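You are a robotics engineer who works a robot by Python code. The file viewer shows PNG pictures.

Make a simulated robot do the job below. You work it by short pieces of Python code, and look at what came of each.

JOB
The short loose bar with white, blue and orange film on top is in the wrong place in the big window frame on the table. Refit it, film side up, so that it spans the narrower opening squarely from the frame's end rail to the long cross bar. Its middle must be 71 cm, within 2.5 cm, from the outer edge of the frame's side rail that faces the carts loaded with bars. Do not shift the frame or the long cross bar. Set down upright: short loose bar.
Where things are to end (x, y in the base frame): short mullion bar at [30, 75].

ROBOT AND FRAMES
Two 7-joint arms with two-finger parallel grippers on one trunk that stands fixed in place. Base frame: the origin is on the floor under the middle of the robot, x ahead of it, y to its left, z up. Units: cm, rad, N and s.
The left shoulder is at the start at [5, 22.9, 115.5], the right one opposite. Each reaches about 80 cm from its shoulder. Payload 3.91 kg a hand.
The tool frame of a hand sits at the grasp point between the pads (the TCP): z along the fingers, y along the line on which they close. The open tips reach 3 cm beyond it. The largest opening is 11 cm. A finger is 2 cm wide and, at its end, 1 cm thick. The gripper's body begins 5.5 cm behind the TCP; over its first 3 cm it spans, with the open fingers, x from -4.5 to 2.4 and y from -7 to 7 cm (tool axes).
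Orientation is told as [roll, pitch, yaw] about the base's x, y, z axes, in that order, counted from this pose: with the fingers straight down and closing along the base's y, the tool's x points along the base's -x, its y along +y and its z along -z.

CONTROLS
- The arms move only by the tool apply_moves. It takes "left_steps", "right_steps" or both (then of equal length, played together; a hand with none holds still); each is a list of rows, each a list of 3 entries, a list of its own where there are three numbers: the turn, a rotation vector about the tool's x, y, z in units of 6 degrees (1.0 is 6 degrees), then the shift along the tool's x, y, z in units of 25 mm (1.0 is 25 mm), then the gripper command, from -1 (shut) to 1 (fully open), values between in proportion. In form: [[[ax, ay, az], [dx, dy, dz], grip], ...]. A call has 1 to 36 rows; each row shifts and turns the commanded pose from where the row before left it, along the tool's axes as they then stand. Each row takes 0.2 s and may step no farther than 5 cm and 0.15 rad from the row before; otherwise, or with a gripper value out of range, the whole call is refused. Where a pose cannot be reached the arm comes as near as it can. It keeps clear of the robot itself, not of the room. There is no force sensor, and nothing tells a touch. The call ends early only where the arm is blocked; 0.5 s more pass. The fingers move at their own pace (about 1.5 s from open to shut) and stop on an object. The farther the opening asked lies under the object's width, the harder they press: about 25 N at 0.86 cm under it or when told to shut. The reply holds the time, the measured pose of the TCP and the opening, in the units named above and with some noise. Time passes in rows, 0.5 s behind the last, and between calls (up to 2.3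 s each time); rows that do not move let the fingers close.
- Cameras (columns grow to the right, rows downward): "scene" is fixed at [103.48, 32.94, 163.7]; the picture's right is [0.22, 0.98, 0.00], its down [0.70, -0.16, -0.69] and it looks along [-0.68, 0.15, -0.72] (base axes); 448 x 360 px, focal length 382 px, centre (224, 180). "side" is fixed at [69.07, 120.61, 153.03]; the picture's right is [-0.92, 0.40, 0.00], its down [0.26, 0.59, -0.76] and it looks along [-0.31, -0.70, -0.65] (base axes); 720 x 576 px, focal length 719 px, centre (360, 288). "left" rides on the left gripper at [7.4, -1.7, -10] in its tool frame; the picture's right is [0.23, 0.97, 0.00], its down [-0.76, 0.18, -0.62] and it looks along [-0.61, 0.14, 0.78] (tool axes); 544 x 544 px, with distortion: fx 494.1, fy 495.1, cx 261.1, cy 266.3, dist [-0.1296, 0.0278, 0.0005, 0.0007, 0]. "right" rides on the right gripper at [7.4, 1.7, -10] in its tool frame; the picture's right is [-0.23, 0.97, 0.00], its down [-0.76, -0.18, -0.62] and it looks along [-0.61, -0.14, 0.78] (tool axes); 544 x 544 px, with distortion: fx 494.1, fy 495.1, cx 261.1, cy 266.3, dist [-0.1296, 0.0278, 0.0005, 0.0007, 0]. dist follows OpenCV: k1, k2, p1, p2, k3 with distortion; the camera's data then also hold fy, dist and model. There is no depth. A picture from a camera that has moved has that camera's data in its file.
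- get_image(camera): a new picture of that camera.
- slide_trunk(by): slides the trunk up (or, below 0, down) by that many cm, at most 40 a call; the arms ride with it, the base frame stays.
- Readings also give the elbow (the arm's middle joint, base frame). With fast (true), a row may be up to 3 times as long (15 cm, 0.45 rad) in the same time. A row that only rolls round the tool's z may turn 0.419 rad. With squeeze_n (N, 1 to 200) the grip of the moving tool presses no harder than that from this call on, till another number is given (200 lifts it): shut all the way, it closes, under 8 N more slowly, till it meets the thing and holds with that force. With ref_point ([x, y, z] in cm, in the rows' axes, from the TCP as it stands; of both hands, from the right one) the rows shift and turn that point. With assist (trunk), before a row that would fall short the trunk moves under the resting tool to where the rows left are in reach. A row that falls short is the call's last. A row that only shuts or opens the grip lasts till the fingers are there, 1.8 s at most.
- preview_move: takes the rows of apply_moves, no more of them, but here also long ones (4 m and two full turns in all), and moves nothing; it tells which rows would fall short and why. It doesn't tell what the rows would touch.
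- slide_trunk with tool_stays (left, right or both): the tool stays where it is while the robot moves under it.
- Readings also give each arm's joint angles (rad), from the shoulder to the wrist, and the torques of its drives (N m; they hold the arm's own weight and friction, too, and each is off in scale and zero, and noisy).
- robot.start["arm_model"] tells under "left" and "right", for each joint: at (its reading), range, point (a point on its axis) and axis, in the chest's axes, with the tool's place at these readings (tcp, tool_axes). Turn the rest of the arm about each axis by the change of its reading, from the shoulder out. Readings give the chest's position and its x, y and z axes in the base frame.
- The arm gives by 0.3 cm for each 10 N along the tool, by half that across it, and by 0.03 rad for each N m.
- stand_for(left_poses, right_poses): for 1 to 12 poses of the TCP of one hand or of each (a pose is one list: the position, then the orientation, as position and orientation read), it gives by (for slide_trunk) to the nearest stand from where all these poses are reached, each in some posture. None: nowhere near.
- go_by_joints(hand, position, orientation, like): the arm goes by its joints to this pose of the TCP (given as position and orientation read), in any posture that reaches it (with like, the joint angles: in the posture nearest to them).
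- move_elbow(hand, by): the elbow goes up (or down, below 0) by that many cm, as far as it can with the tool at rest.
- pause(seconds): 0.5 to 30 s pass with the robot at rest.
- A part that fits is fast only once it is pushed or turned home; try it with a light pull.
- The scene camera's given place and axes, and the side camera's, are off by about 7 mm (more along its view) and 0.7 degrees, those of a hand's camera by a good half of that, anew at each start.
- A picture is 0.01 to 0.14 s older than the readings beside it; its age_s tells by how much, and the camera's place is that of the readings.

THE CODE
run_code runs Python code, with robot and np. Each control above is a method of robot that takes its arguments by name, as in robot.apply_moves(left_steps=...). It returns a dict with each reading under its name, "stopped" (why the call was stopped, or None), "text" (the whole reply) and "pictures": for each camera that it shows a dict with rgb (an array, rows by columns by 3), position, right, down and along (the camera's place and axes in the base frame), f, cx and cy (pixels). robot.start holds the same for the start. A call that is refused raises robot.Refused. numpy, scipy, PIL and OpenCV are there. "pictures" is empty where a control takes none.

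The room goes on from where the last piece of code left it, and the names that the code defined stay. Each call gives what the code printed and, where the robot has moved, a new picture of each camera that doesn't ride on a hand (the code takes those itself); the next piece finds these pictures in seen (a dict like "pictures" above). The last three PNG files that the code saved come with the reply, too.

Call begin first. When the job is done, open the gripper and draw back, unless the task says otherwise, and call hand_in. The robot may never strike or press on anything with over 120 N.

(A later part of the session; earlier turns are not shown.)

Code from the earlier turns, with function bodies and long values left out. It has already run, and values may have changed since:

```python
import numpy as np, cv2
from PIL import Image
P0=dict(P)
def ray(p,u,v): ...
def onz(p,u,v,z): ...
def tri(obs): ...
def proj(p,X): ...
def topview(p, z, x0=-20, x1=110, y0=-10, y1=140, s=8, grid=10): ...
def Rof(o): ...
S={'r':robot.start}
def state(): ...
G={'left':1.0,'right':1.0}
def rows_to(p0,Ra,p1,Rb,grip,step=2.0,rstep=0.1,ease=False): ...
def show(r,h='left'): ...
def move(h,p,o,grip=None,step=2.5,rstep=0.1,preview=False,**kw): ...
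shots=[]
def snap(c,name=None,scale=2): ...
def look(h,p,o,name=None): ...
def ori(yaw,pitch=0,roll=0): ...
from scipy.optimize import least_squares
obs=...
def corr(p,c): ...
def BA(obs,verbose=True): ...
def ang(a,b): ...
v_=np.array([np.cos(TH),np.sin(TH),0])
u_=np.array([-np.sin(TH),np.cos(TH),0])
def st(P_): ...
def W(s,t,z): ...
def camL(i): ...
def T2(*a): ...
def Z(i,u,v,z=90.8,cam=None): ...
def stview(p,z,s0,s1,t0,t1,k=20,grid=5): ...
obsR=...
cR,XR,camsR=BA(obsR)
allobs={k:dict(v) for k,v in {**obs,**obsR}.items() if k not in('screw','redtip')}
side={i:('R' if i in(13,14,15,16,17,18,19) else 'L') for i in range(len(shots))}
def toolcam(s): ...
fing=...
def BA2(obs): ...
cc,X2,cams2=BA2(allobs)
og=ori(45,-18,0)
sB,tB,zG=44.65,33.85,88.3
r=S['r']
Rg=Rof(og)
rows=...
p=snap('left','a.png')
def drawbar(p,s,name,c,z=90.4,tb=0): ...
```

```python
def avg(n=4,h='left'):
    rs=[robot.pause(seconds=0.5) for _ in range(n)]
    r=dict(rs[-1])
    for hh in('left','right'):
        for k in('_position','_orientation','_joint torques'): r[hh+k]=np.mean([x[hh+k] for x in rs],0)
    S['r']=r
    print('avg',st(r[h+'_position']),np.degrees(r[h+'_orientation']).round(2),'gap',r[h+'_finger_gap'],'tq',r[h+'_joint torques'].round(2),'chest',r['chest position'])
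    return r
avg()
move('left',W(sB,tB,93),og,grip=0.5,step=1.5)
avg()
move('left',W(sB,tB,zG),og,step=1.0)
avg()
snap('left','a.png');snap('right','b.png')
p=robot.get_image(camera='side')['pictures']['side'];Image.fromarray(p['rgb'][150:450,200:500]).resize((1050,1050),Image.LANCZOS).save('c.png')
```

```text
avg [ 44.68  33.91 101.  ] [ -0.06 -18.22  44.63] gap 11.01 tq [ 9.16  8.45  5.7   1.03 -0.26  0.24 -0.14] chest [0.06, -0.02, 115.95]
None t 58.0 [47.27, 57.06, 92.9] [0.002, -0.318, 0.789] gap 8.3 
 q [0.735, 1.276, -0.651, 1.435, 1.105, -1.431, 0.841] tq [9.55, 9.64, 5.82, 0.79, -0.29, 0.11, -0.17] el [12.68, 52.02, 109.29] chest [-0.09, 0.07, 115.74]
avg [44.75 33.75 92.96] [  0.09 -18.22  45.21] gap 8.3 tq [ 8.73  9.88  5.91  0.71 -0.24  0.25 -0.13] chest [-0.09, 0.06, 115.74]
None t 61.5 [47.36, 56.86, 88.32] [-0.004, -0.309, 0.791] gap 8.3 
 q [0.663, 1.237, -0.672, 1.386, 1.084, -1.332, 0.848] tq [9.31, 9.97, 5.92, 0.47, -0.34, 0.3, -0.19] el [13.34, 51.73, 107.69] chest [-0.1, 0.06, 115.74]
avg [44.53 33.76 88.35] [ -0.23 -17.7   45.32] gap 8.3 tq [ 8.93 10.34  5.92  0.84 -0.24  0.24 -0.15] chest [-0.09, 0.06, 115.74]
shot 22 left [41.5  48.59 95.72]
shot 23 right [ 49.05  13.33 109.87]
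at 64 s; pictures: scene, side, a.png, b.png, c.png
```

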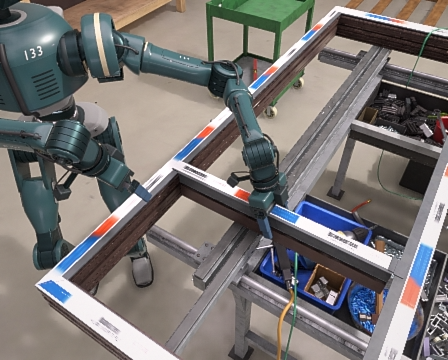

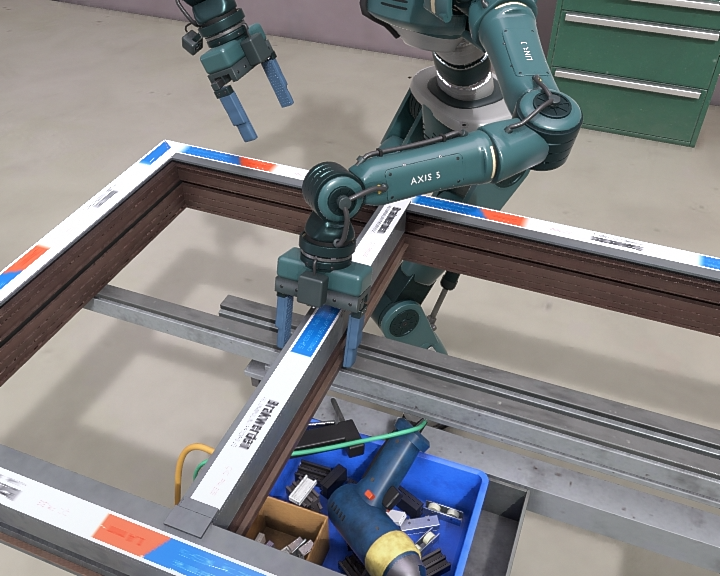

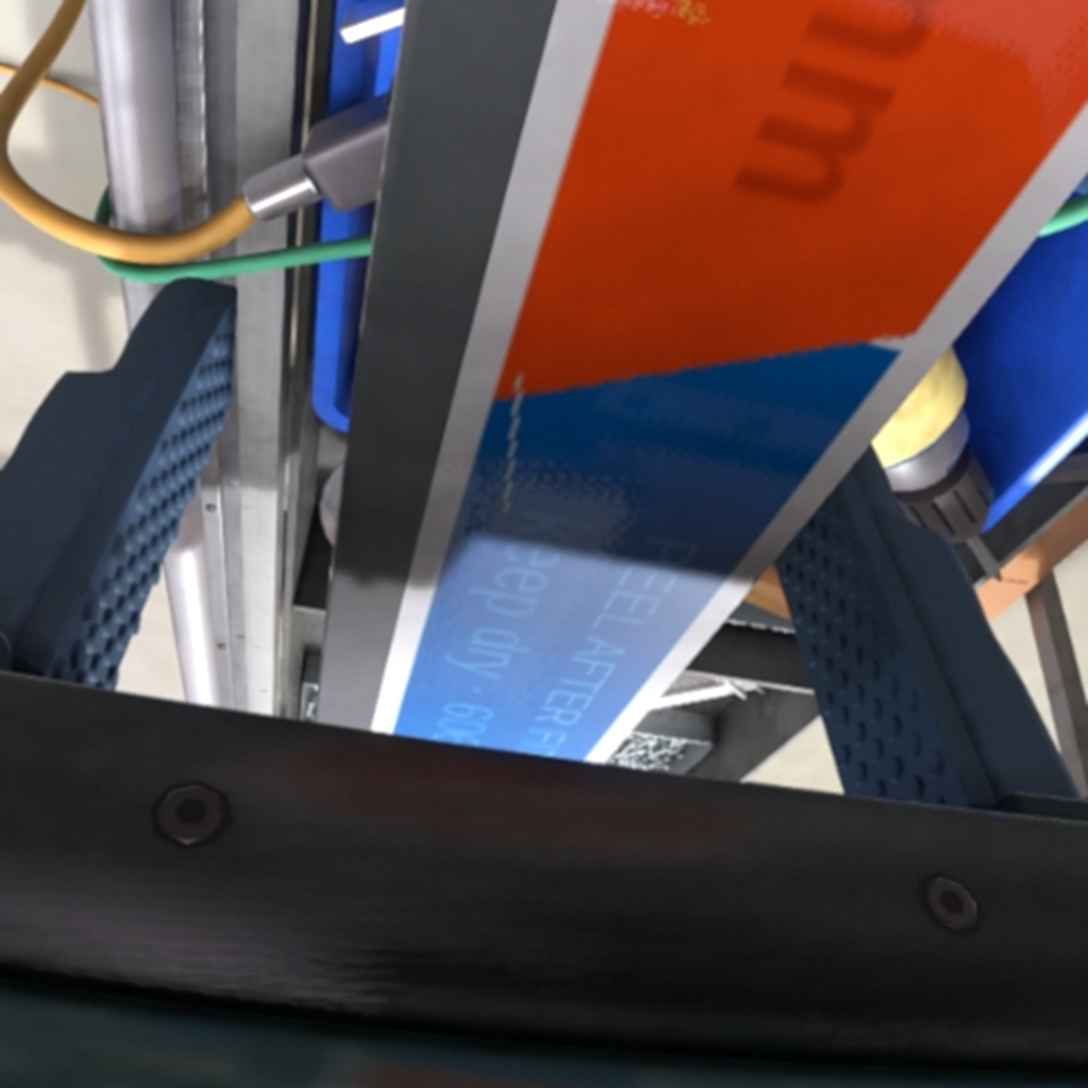

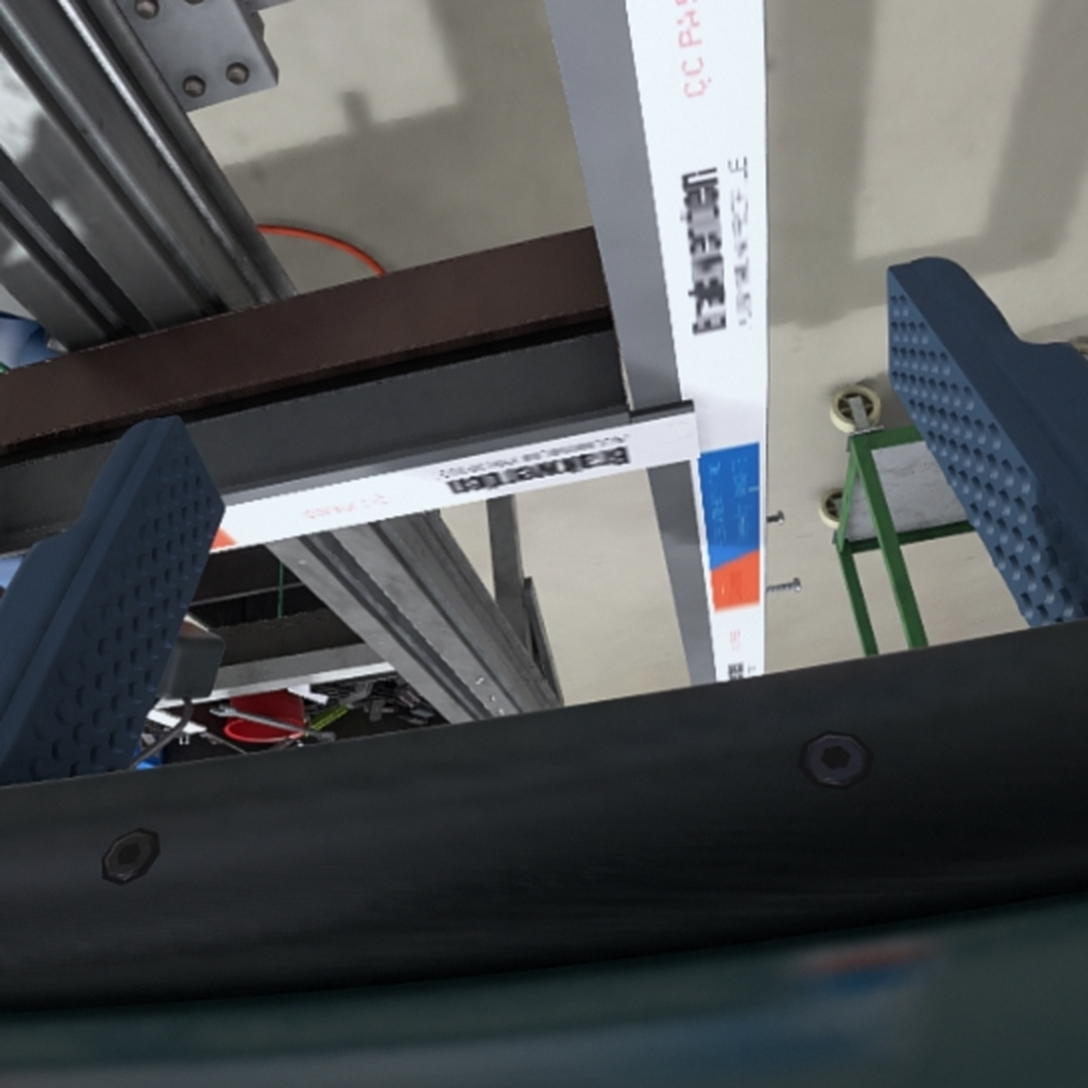

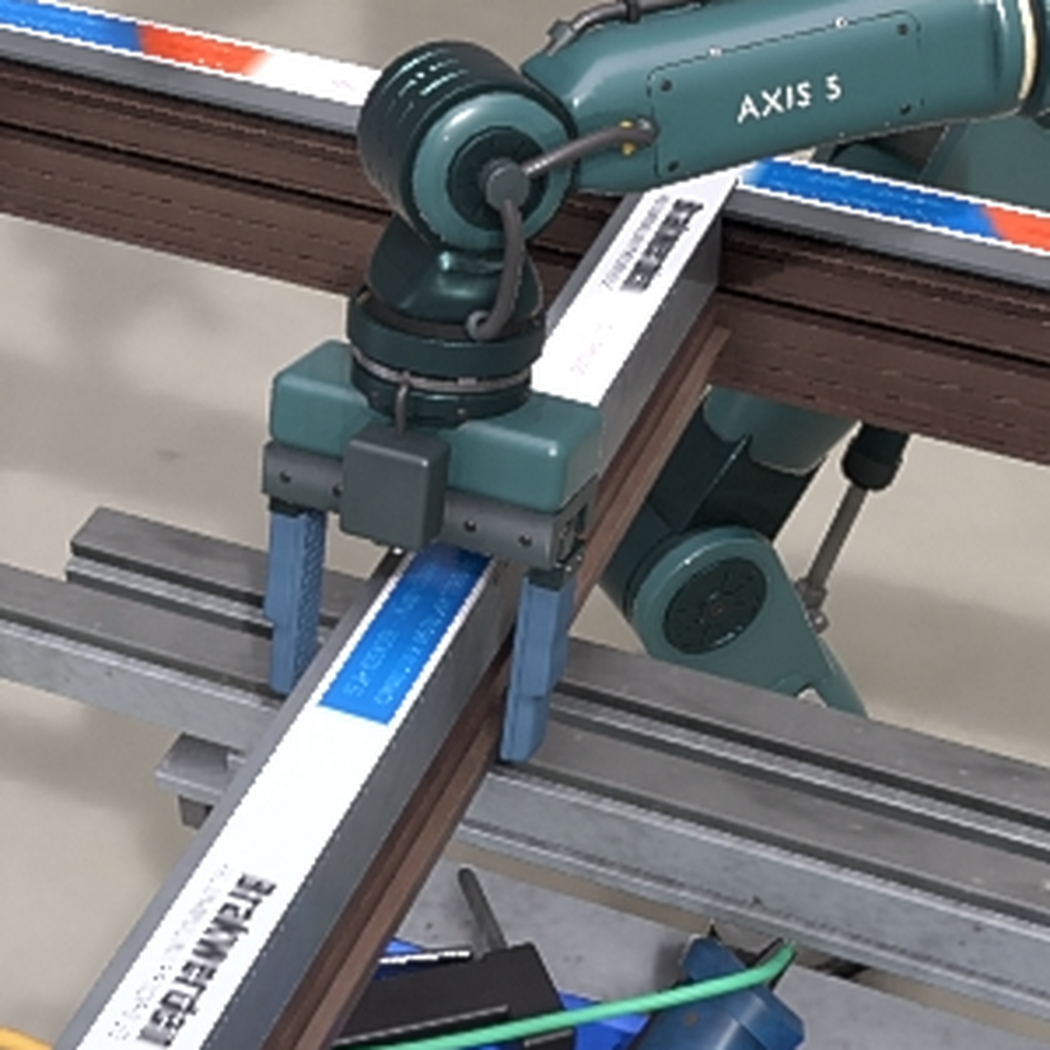

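```python
Z3=[0,0,0]
def rel(ds=0,dt=0,dz=0,n=1,grip=None,ease=False,**kw):
    if grip is None: grip=G['left']
    G['left']=grip
    d=Rg.T@(ds*u_+dt*v_+np.array([0,0,dz]))/2.5
    ts=np.linspace(0,1,n+1)
    if ease: ts=ts*ts*(3-2*ts)
    r=robot.apply_moves(left_steps=[[Z3,list(d*k),grip] for k in np.diff(ts)],**kw);S['r']=r
    print(r['stopped'],st(r['left_position']),np.degrees(r['left_orientation']).round(2),'gap',r['left_finger_gap'],'tq',r['left_joint torques'],'chest',r['chest position'])
    return r
rel(ds=0.08,grip=-0.08,n=3)
rel(grip=-1)
avg()
pg=snap('left','a.png');snap('right','b.png')
```

```text
None [44.88 33.79 88.32] [ -0.23 -17.7   45.32] gap 5.11 tq [8.52, 10.65, 5.99, 0.96, -0.19, 0.26, -0.18] chest [-0.09, 0.07, 115.74]
None [44.85 33.78 88.37] [ -0.23 -17.7   45.21] gap 4.21 tq [9.31, 10.07, 6.09, 0.85, -0.44, -0.01, -0.13] chest [-0.09, 0.06, 115.74]
avg [44.85 33.78 88.37] [ -0.19 -17.7   45.21] gap 4.21 tq [ 8.78 10.36  5.91  0.7  -0.25  0.2  -0.1 ] chest [-0.09, 0.06, 115.74]
shot 24 left [41.37 48.66 95.68]
shot 25 right [ 49.06  13.33 109.87]
at 68 s; pictures: scene, side, a.png, b.png
```

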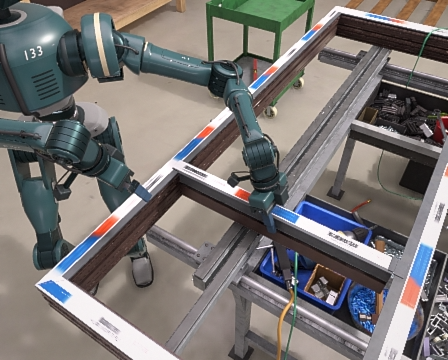

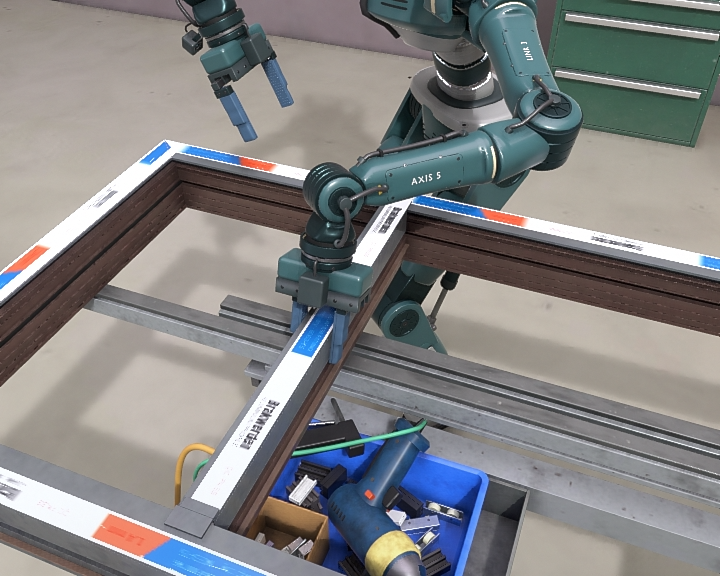

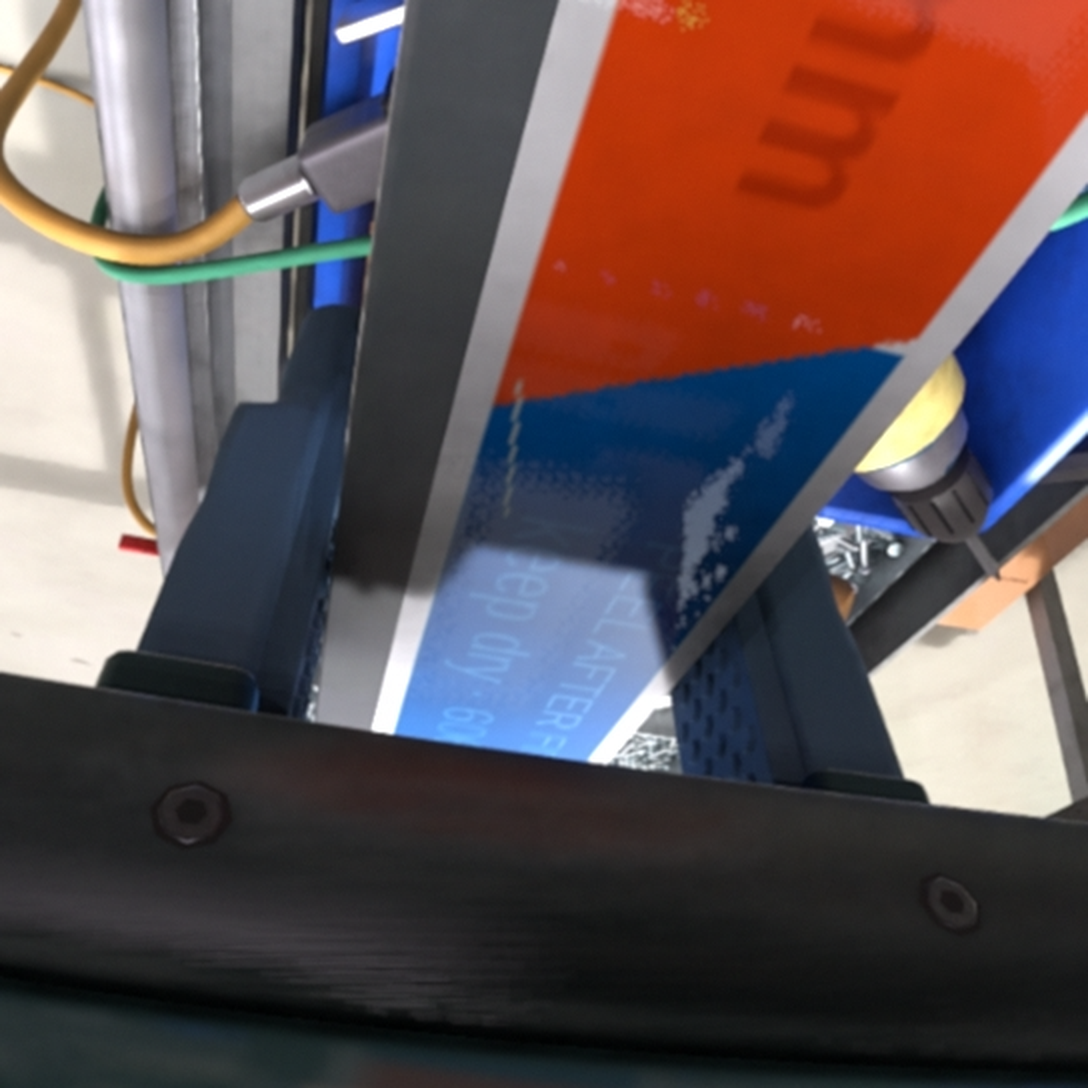

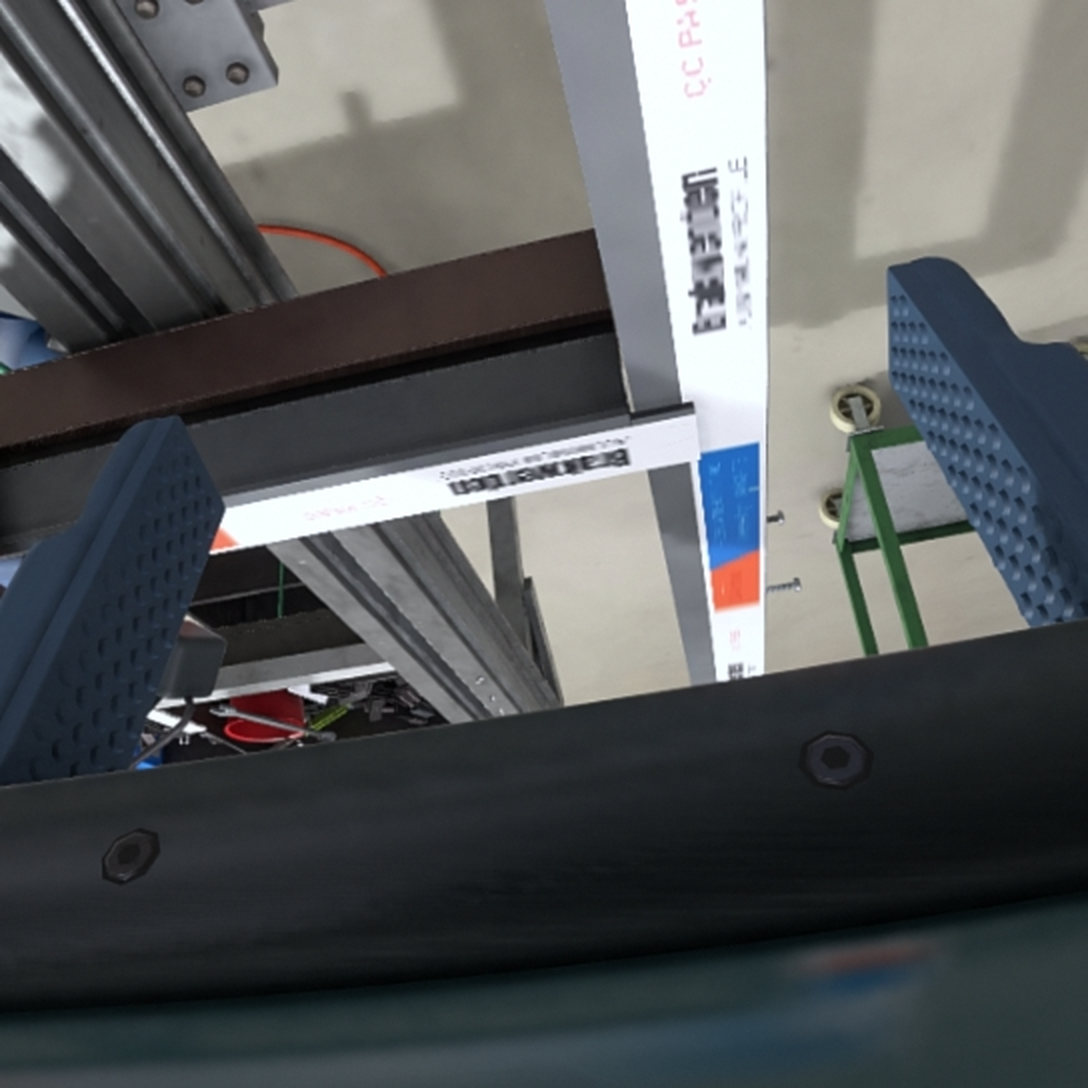

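```python
ref={'side':robot.get_image(camera='side')['pictures']['side'],'scene':robot.get_image(camera='scene')['pictures']['scene'],'right':shots[-1],'left':pg}
rel(dz=1.8,n=9,ease=True)
avg()
def crop(p,x0,y0,x1,y1,k): return cv2.resize(p['rgb'][y0:y1,x0:x1],None,fx=k,fy=k,interpolation=cv2.INTER_CUBIC)
def cur(c): return robot.get_image(camera=c)['pictures'][c]
pl,pr,ps=cur('left'),cur('right'),cur('side')
Image.fromarray(np.vstack([np.hstack([crop(ref['side'],140,450,280,570,4),crop(ps,140,450,280,570,4)]),np.hstack([crop(ref['right'],250,120,390,260,4),crop(pr,250,120,390,260,4)])])).save('a.png')
Image.fromarray(np.hstack([pg['rgb'],pl['rgb']])).save('b.png')
```

```text
None [44.82 33.88 90.06] [  0.   -17.59  44.98] gap 4.21 tq [12.63, 11.76, 9.15, 1.82, -0.65, 0.48, -0.15] chest [-0.05, 0.03, 115.69]
avg [44.8  33.87 90.05] [-3.000e-02 -1.759e+01  4.498e+01] gap 4.21 tq [12.37 12.41  8.91  1.66 -0.6   0.53 -0.16] chest [-0.05, 0.03, 115.69]
at 72 s; pictures: scene, side, a.png, b.png
```

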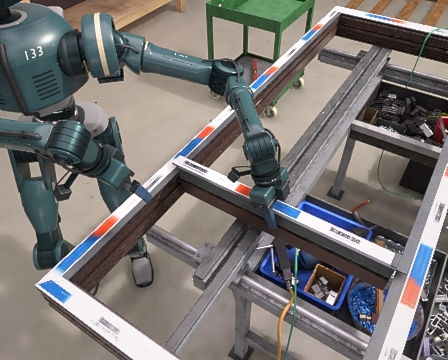

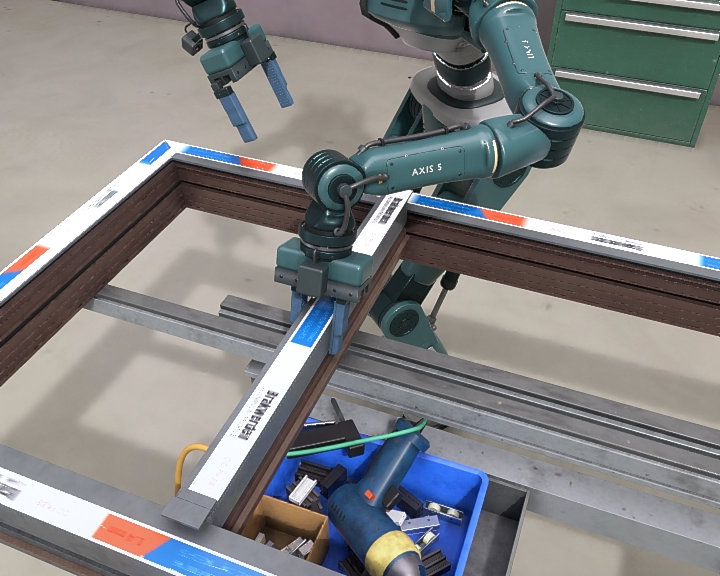

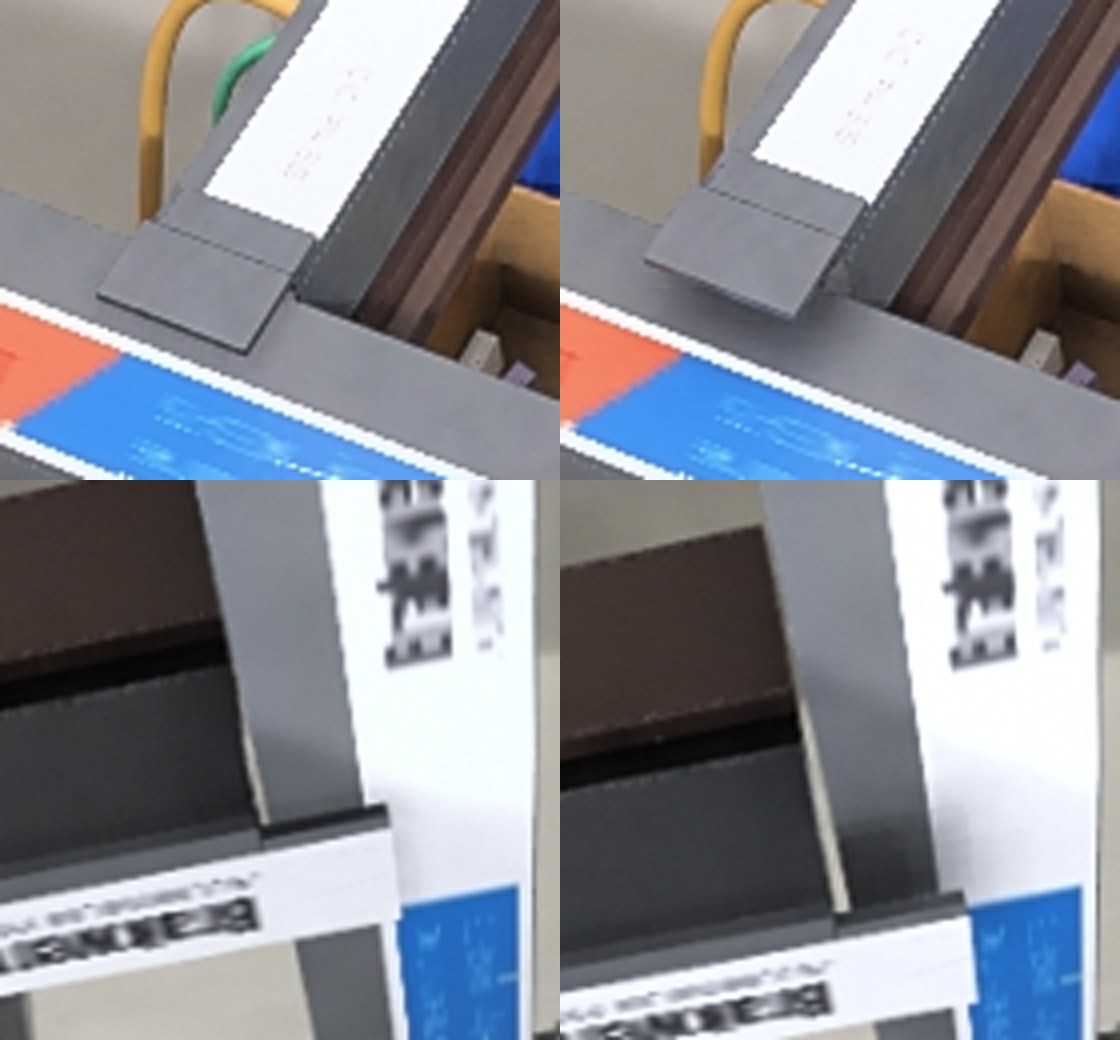

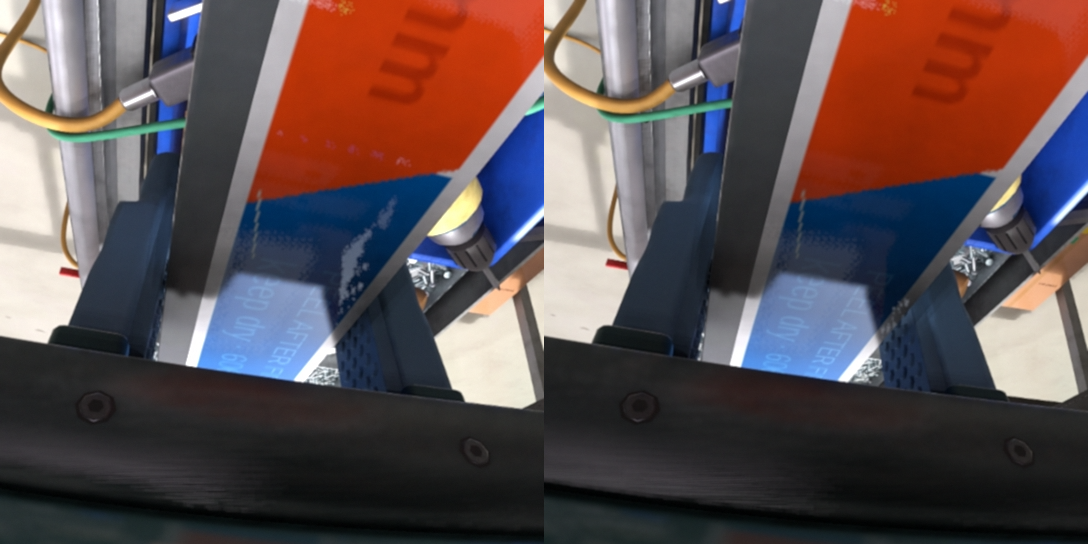

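```python
def check(s):
    pl,pr,ps=cur('left'),cur('right'),cur('side')
    a=proj(corr(pr,cc['R']),W(s-2,5,90))[0].astype(int)
    b=proj(ps,W(s,62,91))[0].astype(int)
    bx=int(np.clip(b[0]-70,0,580));by=int(np.clip(b[1]-70,0,436))
    Image.fromarray(np.hstack([crop(ps,bx,by,bx+140,by+140,4),crop(pr,a[0]-40,a[1]-45,a[0]+40,a[1]+35,7),cv2.resize(pl['rgb'],(560,560))])).save('a.png')
    return pl,pr,ps
rel(ds=5,n=12,ease=True)
avg(3)
_=check(49.8)
```

```text
None [49.76 33.85 90.13] [ -0.11 -17.59  44.98] gap 4.2 tq [10.42, 14.69, 9.12, 0.56, -0.48, 0.58, -0.11] chest [-0.06, 0.04, 115.69]
avg [49.75 33.85 90.13] [ -0.08 -17.59  44.98] gap 4.2 tq [10.85 14.27  9.23  0.48 -0.56  0.56 -0.15] chest [-0.06, 0.03, 115.69]
at 77 s; pictures: scene, side, a.png
```

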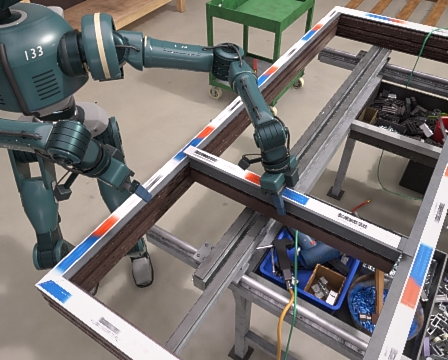

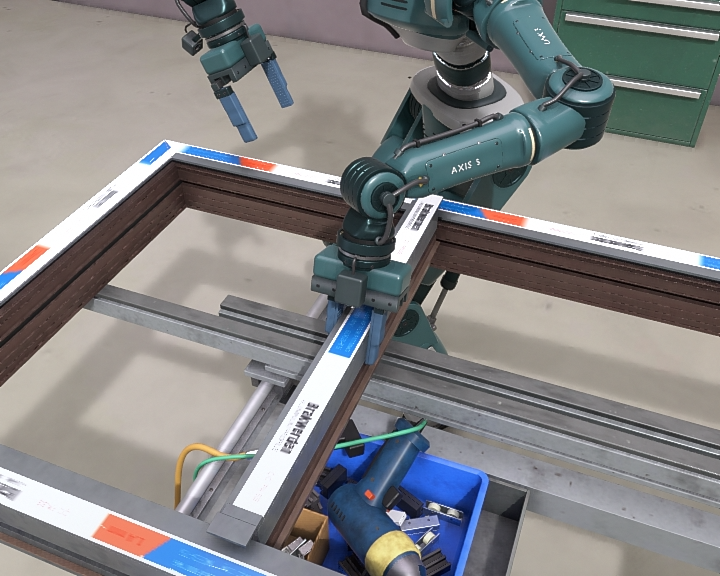

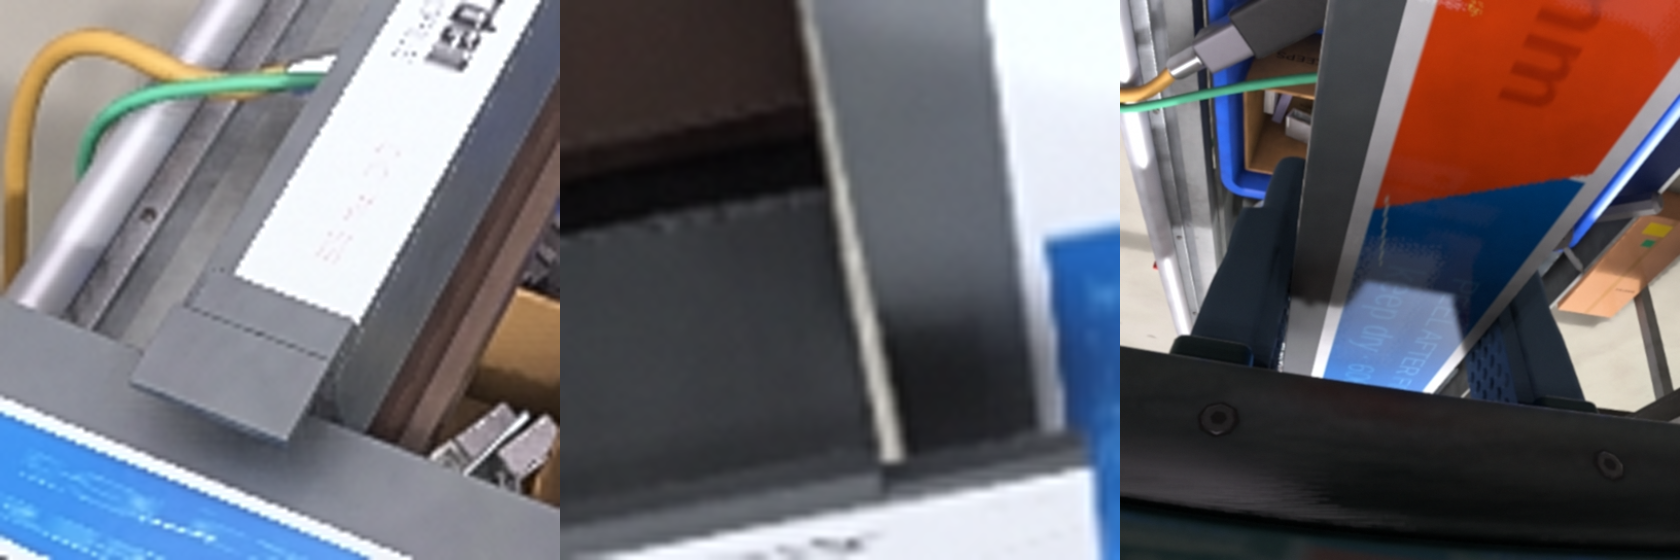

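```python
rel(ds=8,n=18,ease=True)
avg(3)
_=check(57.8)
```

```text
None [57.78 33.85 90.08] [ -0.11 -17.59  44.98] gap 4.2 tq [8.21, 17.63, 8.71, -1.87, -0.4, 0.74, -0.11] chest [-0.07, 0.04, 115.69]
avg [57.77 33.85 90.08] [ -0.08 -17.59  44.98] gap 4.2 tq [ 8.46 17.01  8.83 -1.85 -0.45  0.63 -0.15] chest [-0.06, 0.04, 115.69]
at 82 s; pictures: scene, side, a.png
```

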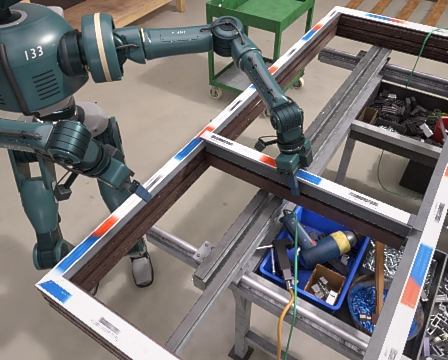

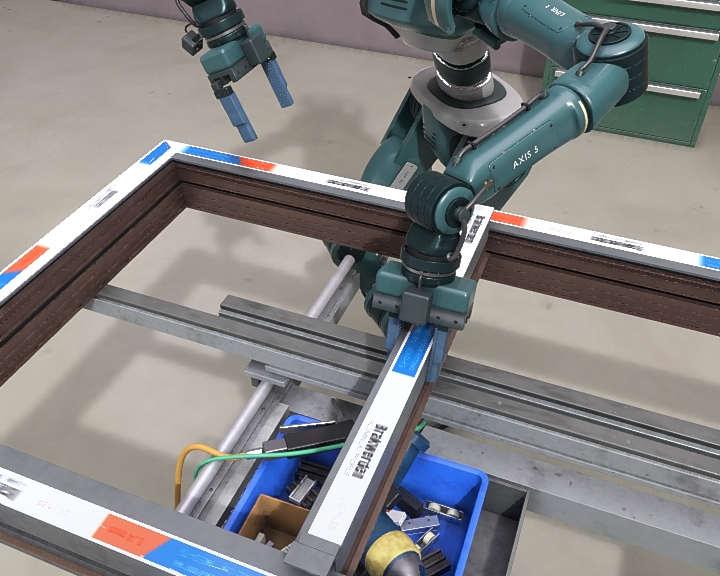

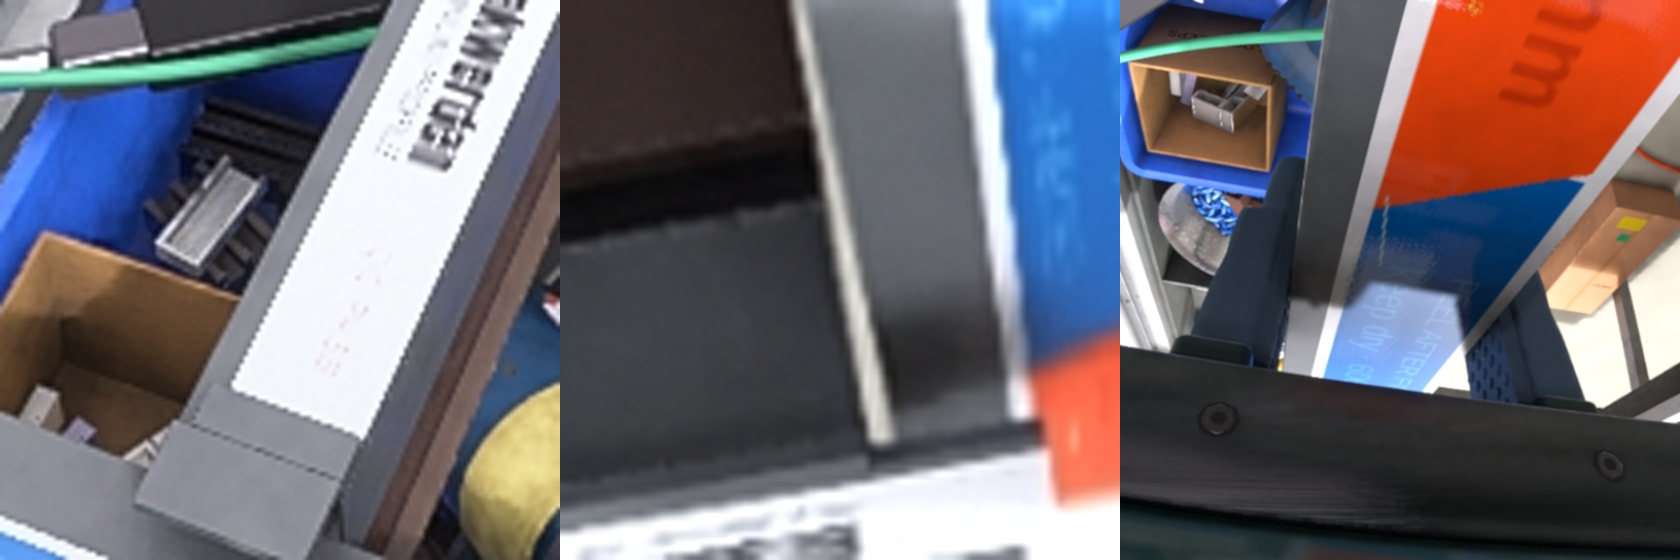

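```python
rel(ds=7,dt=-0.15,n=16,ease=True)
avg(3)
_=check(64.8)
```

```text
None [64.75 33.95 90.06] [ -0.11 -17.59  44.98] gap 4.2 tq [7.03, 17.9, 7.92, -3.44, -0.22, 0.67, -0.16] chest [0.03, 0.11, 115.09]
avg [64.73 33.96 90.02] [ -0.11 -17.59  44.98] gap 4.2 tq [ 6.63 18.3   8.08 -3.5  -0.29  0.74 -0.13] chest [0.04, 0.11, 115.09]
at 87 s; pictures: scene, side, a.png
```

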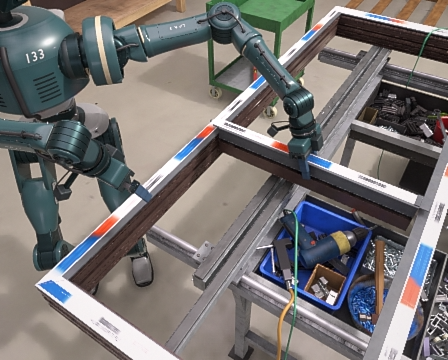

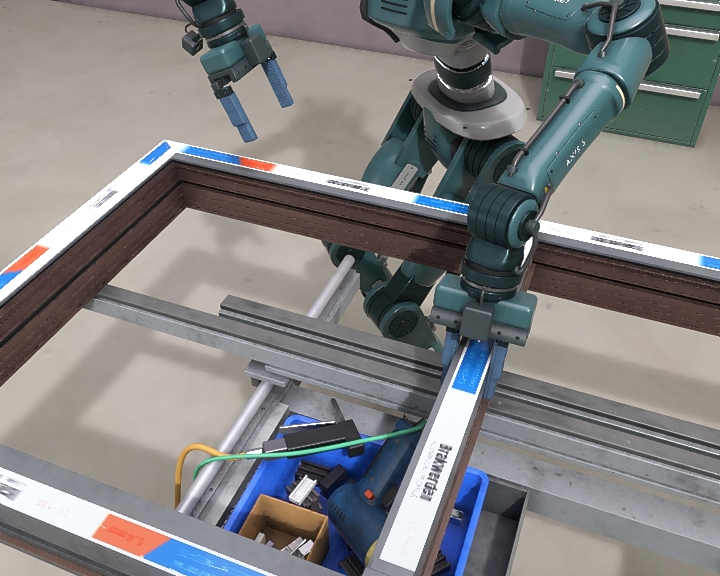

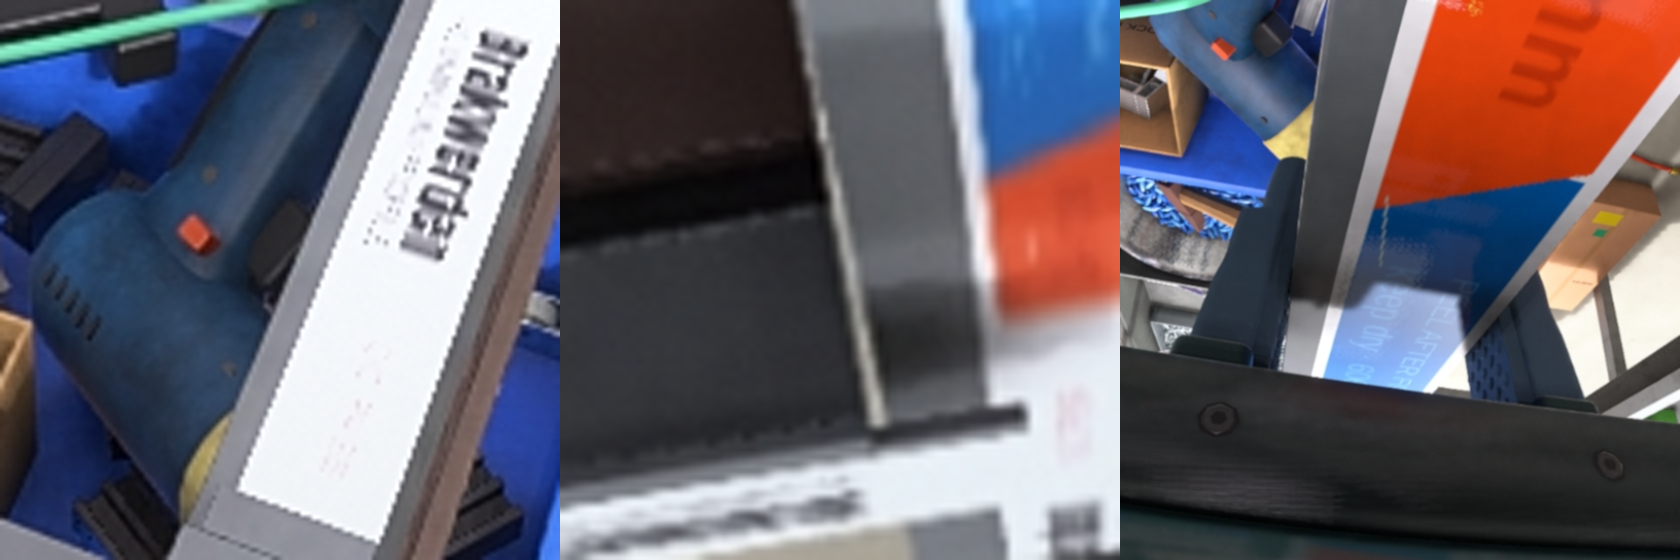

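```python
rel(ds=3,n=10,ease=True)
rel(ds=2.8,n=10,ease=True)
avg(3)
_=check(70.55)
```

```text
None [67.92 33.76 90.1 ] [ -0.11 -17.7   44.98] gap 4.2 tq [5.76, 19.19, 7.93, -3.97, -0.15, 0.73, -0.12] chest [0.03, 0.12, 115.09]
None [70.54 33.77 90.11] [ -0.11 -17.59  44.98] gap 4.2 tq [5.82, 18.39, 7.34, -4.27, -0.06, 0.73, -0.22] chest [0.03, 0.12, 115.09]
avg [70.5  33.77 90.08] [ -0.11 -17.59  44.98] gap 4.2 tq [ 5.39 19.03  7.14 -4.3  -0.16  0.79 -0.14] chest [0.03, 0.12, 115.09]
at 93 s; pictures: scene, side, a.png
```

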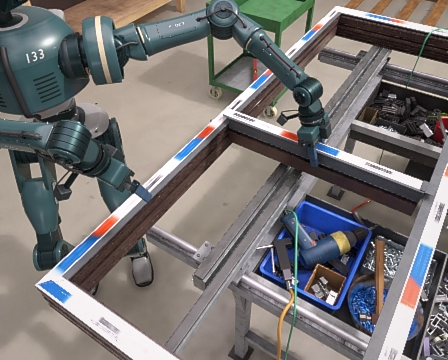

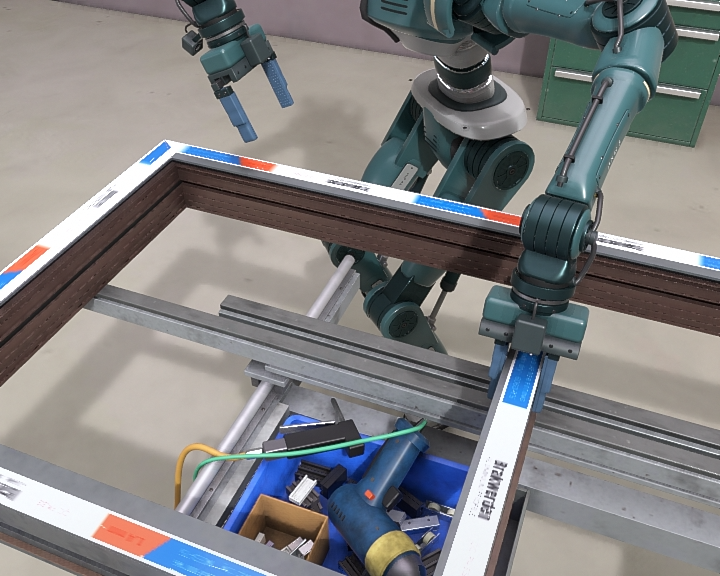

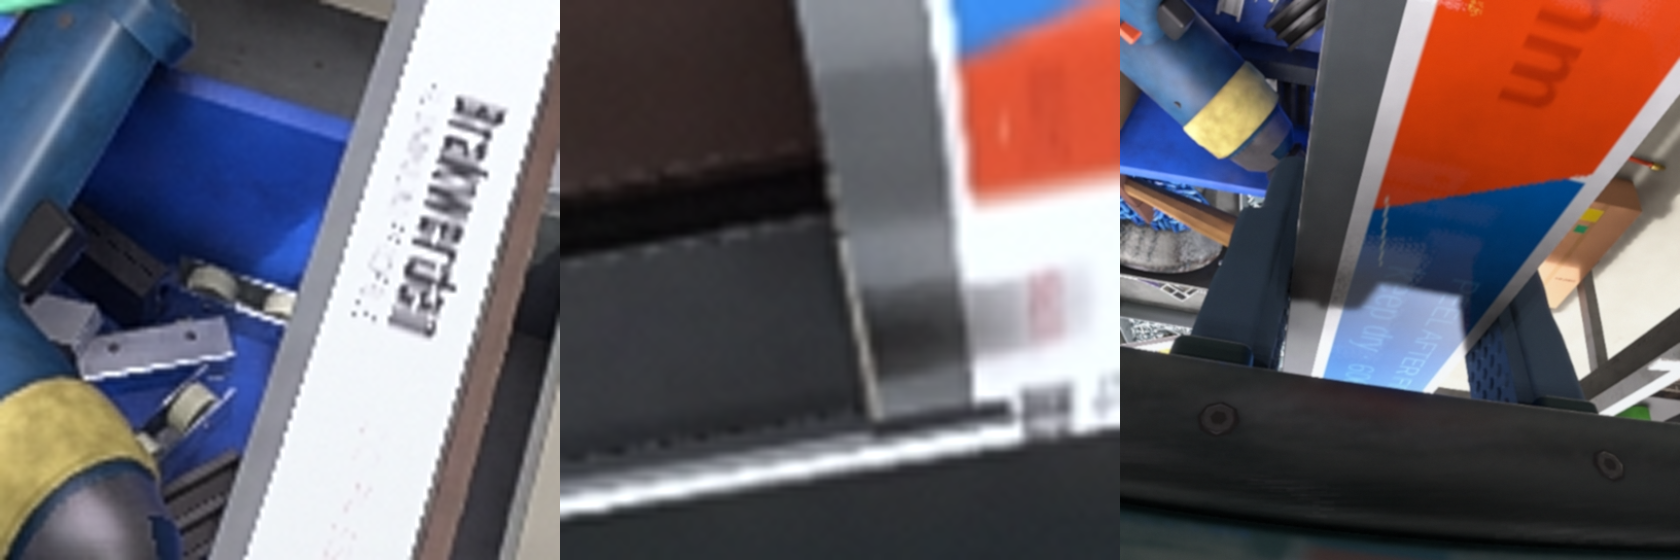

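```python
rel(dz=-1.3,n=7,ease=True); avg(3)
rel(dz=-0.55,n=5,ease=True); avg(3)
_=check(70.55)
```

```text
None [70.51 33.71 88.79] [ -0.11 -17.59  44.98] gap 4.2 tq [4.9, 19.02, 6.93, -4.36, -0.24, 0.85, -0.1] chest [0.04, 0.12, 115.09]
avg [70.52 33.71 88.8 ] [ -0.11 -17.59  44.98] gap 4.2 tq [ 5.47 19.16  7.14 -4.41 -0.15  0.78 -0.13] chest [0.03, 0.12, 115.09]
None [70.64 33.9  88.33] [  0.   -17.82  45.03] gap 4.2 tq [5.16, 19.02, 6.52, -3.86, -0.13, 0.86, -0.09] chest [0.03, 0.11, 115.09]
avg [70.61 33.9  88.33] [ -0.11 -17.82  45.03] gap 4.2 tq [ 5.12 18.71  7.02 -4.29 -0.12  0.7  -0.15] chest [0.03, 0.11, 115.09]
at 99 s; pictures: scene, side, a.png
```

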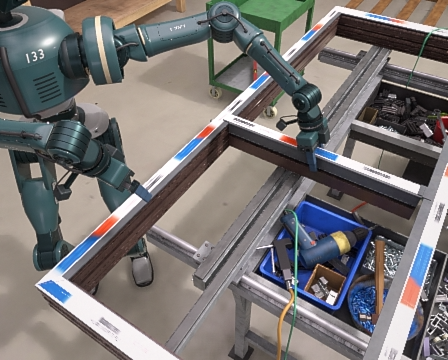

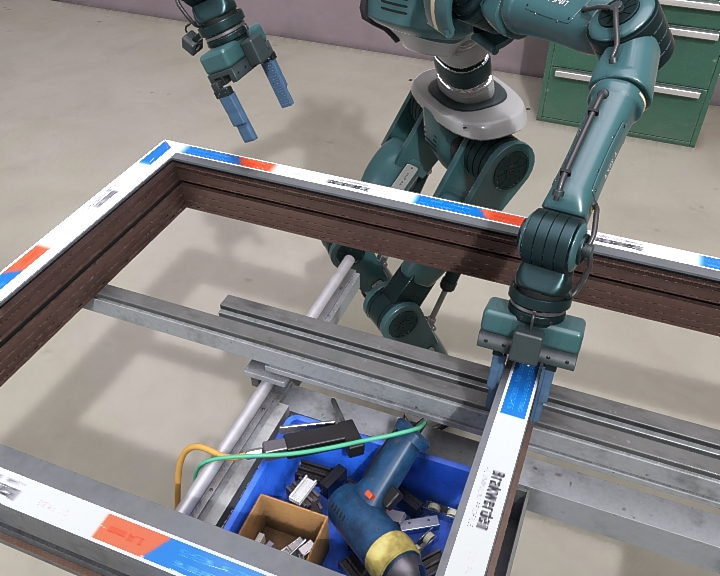

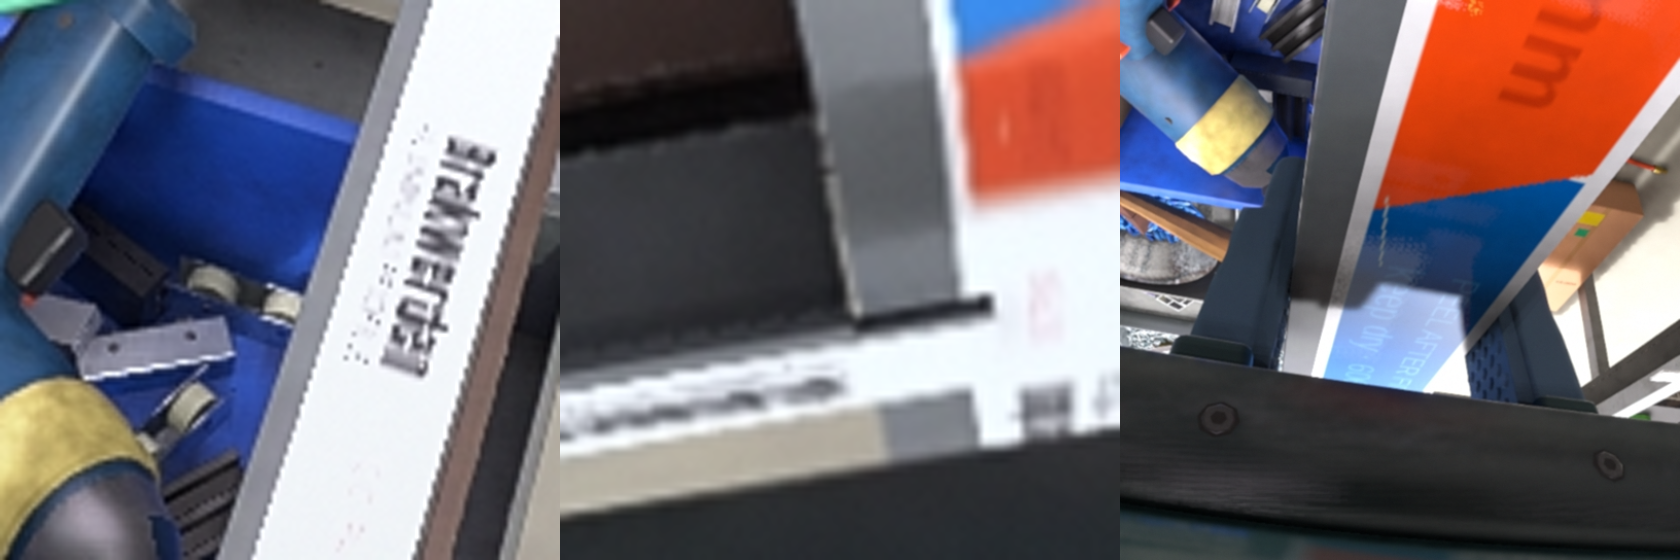

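```python
for i in range(3):
    rel(dz=-0.2,n=2); r=avg(3)
    if r['left_joint torques'][1]<15.5: break
_=check(70.55)
```

```text
None [70.6  33.9  88.33] [  0.   -17.82  45.03] gap 4.2 tq [4.53, 16.35, 6.18, -4.03, -0.09, 0.4, -0.15] chest [0.01, 0.08, 115.1]
avg [70.6  33.89 88.33] [  0.   -17.82  45.03] gap 4.2 tq [ 3.93 15.89  5.12 -2.65  0.15  0.16 -0.16] chest [0.01, 0.07, 115.09]
None [70.59 33.88 88.33] [  0.   -17.82  45.03] gap 4.2 tq [2.68, 13.07, 3.97, -2.24, 0.1, -0.23, -0.11] chest [0.0, -0.06, 115.05]
avg [70.57 33.79 88.38] [  0.   -17.82  45.03] gap 4.2 tq [ 3.01 13.86  3.98 -1.9   0.23 -0.11 -0.14] chest [0.0, -0.06, 115.04]
at 103 s; pictures: scene, side, a.png
```

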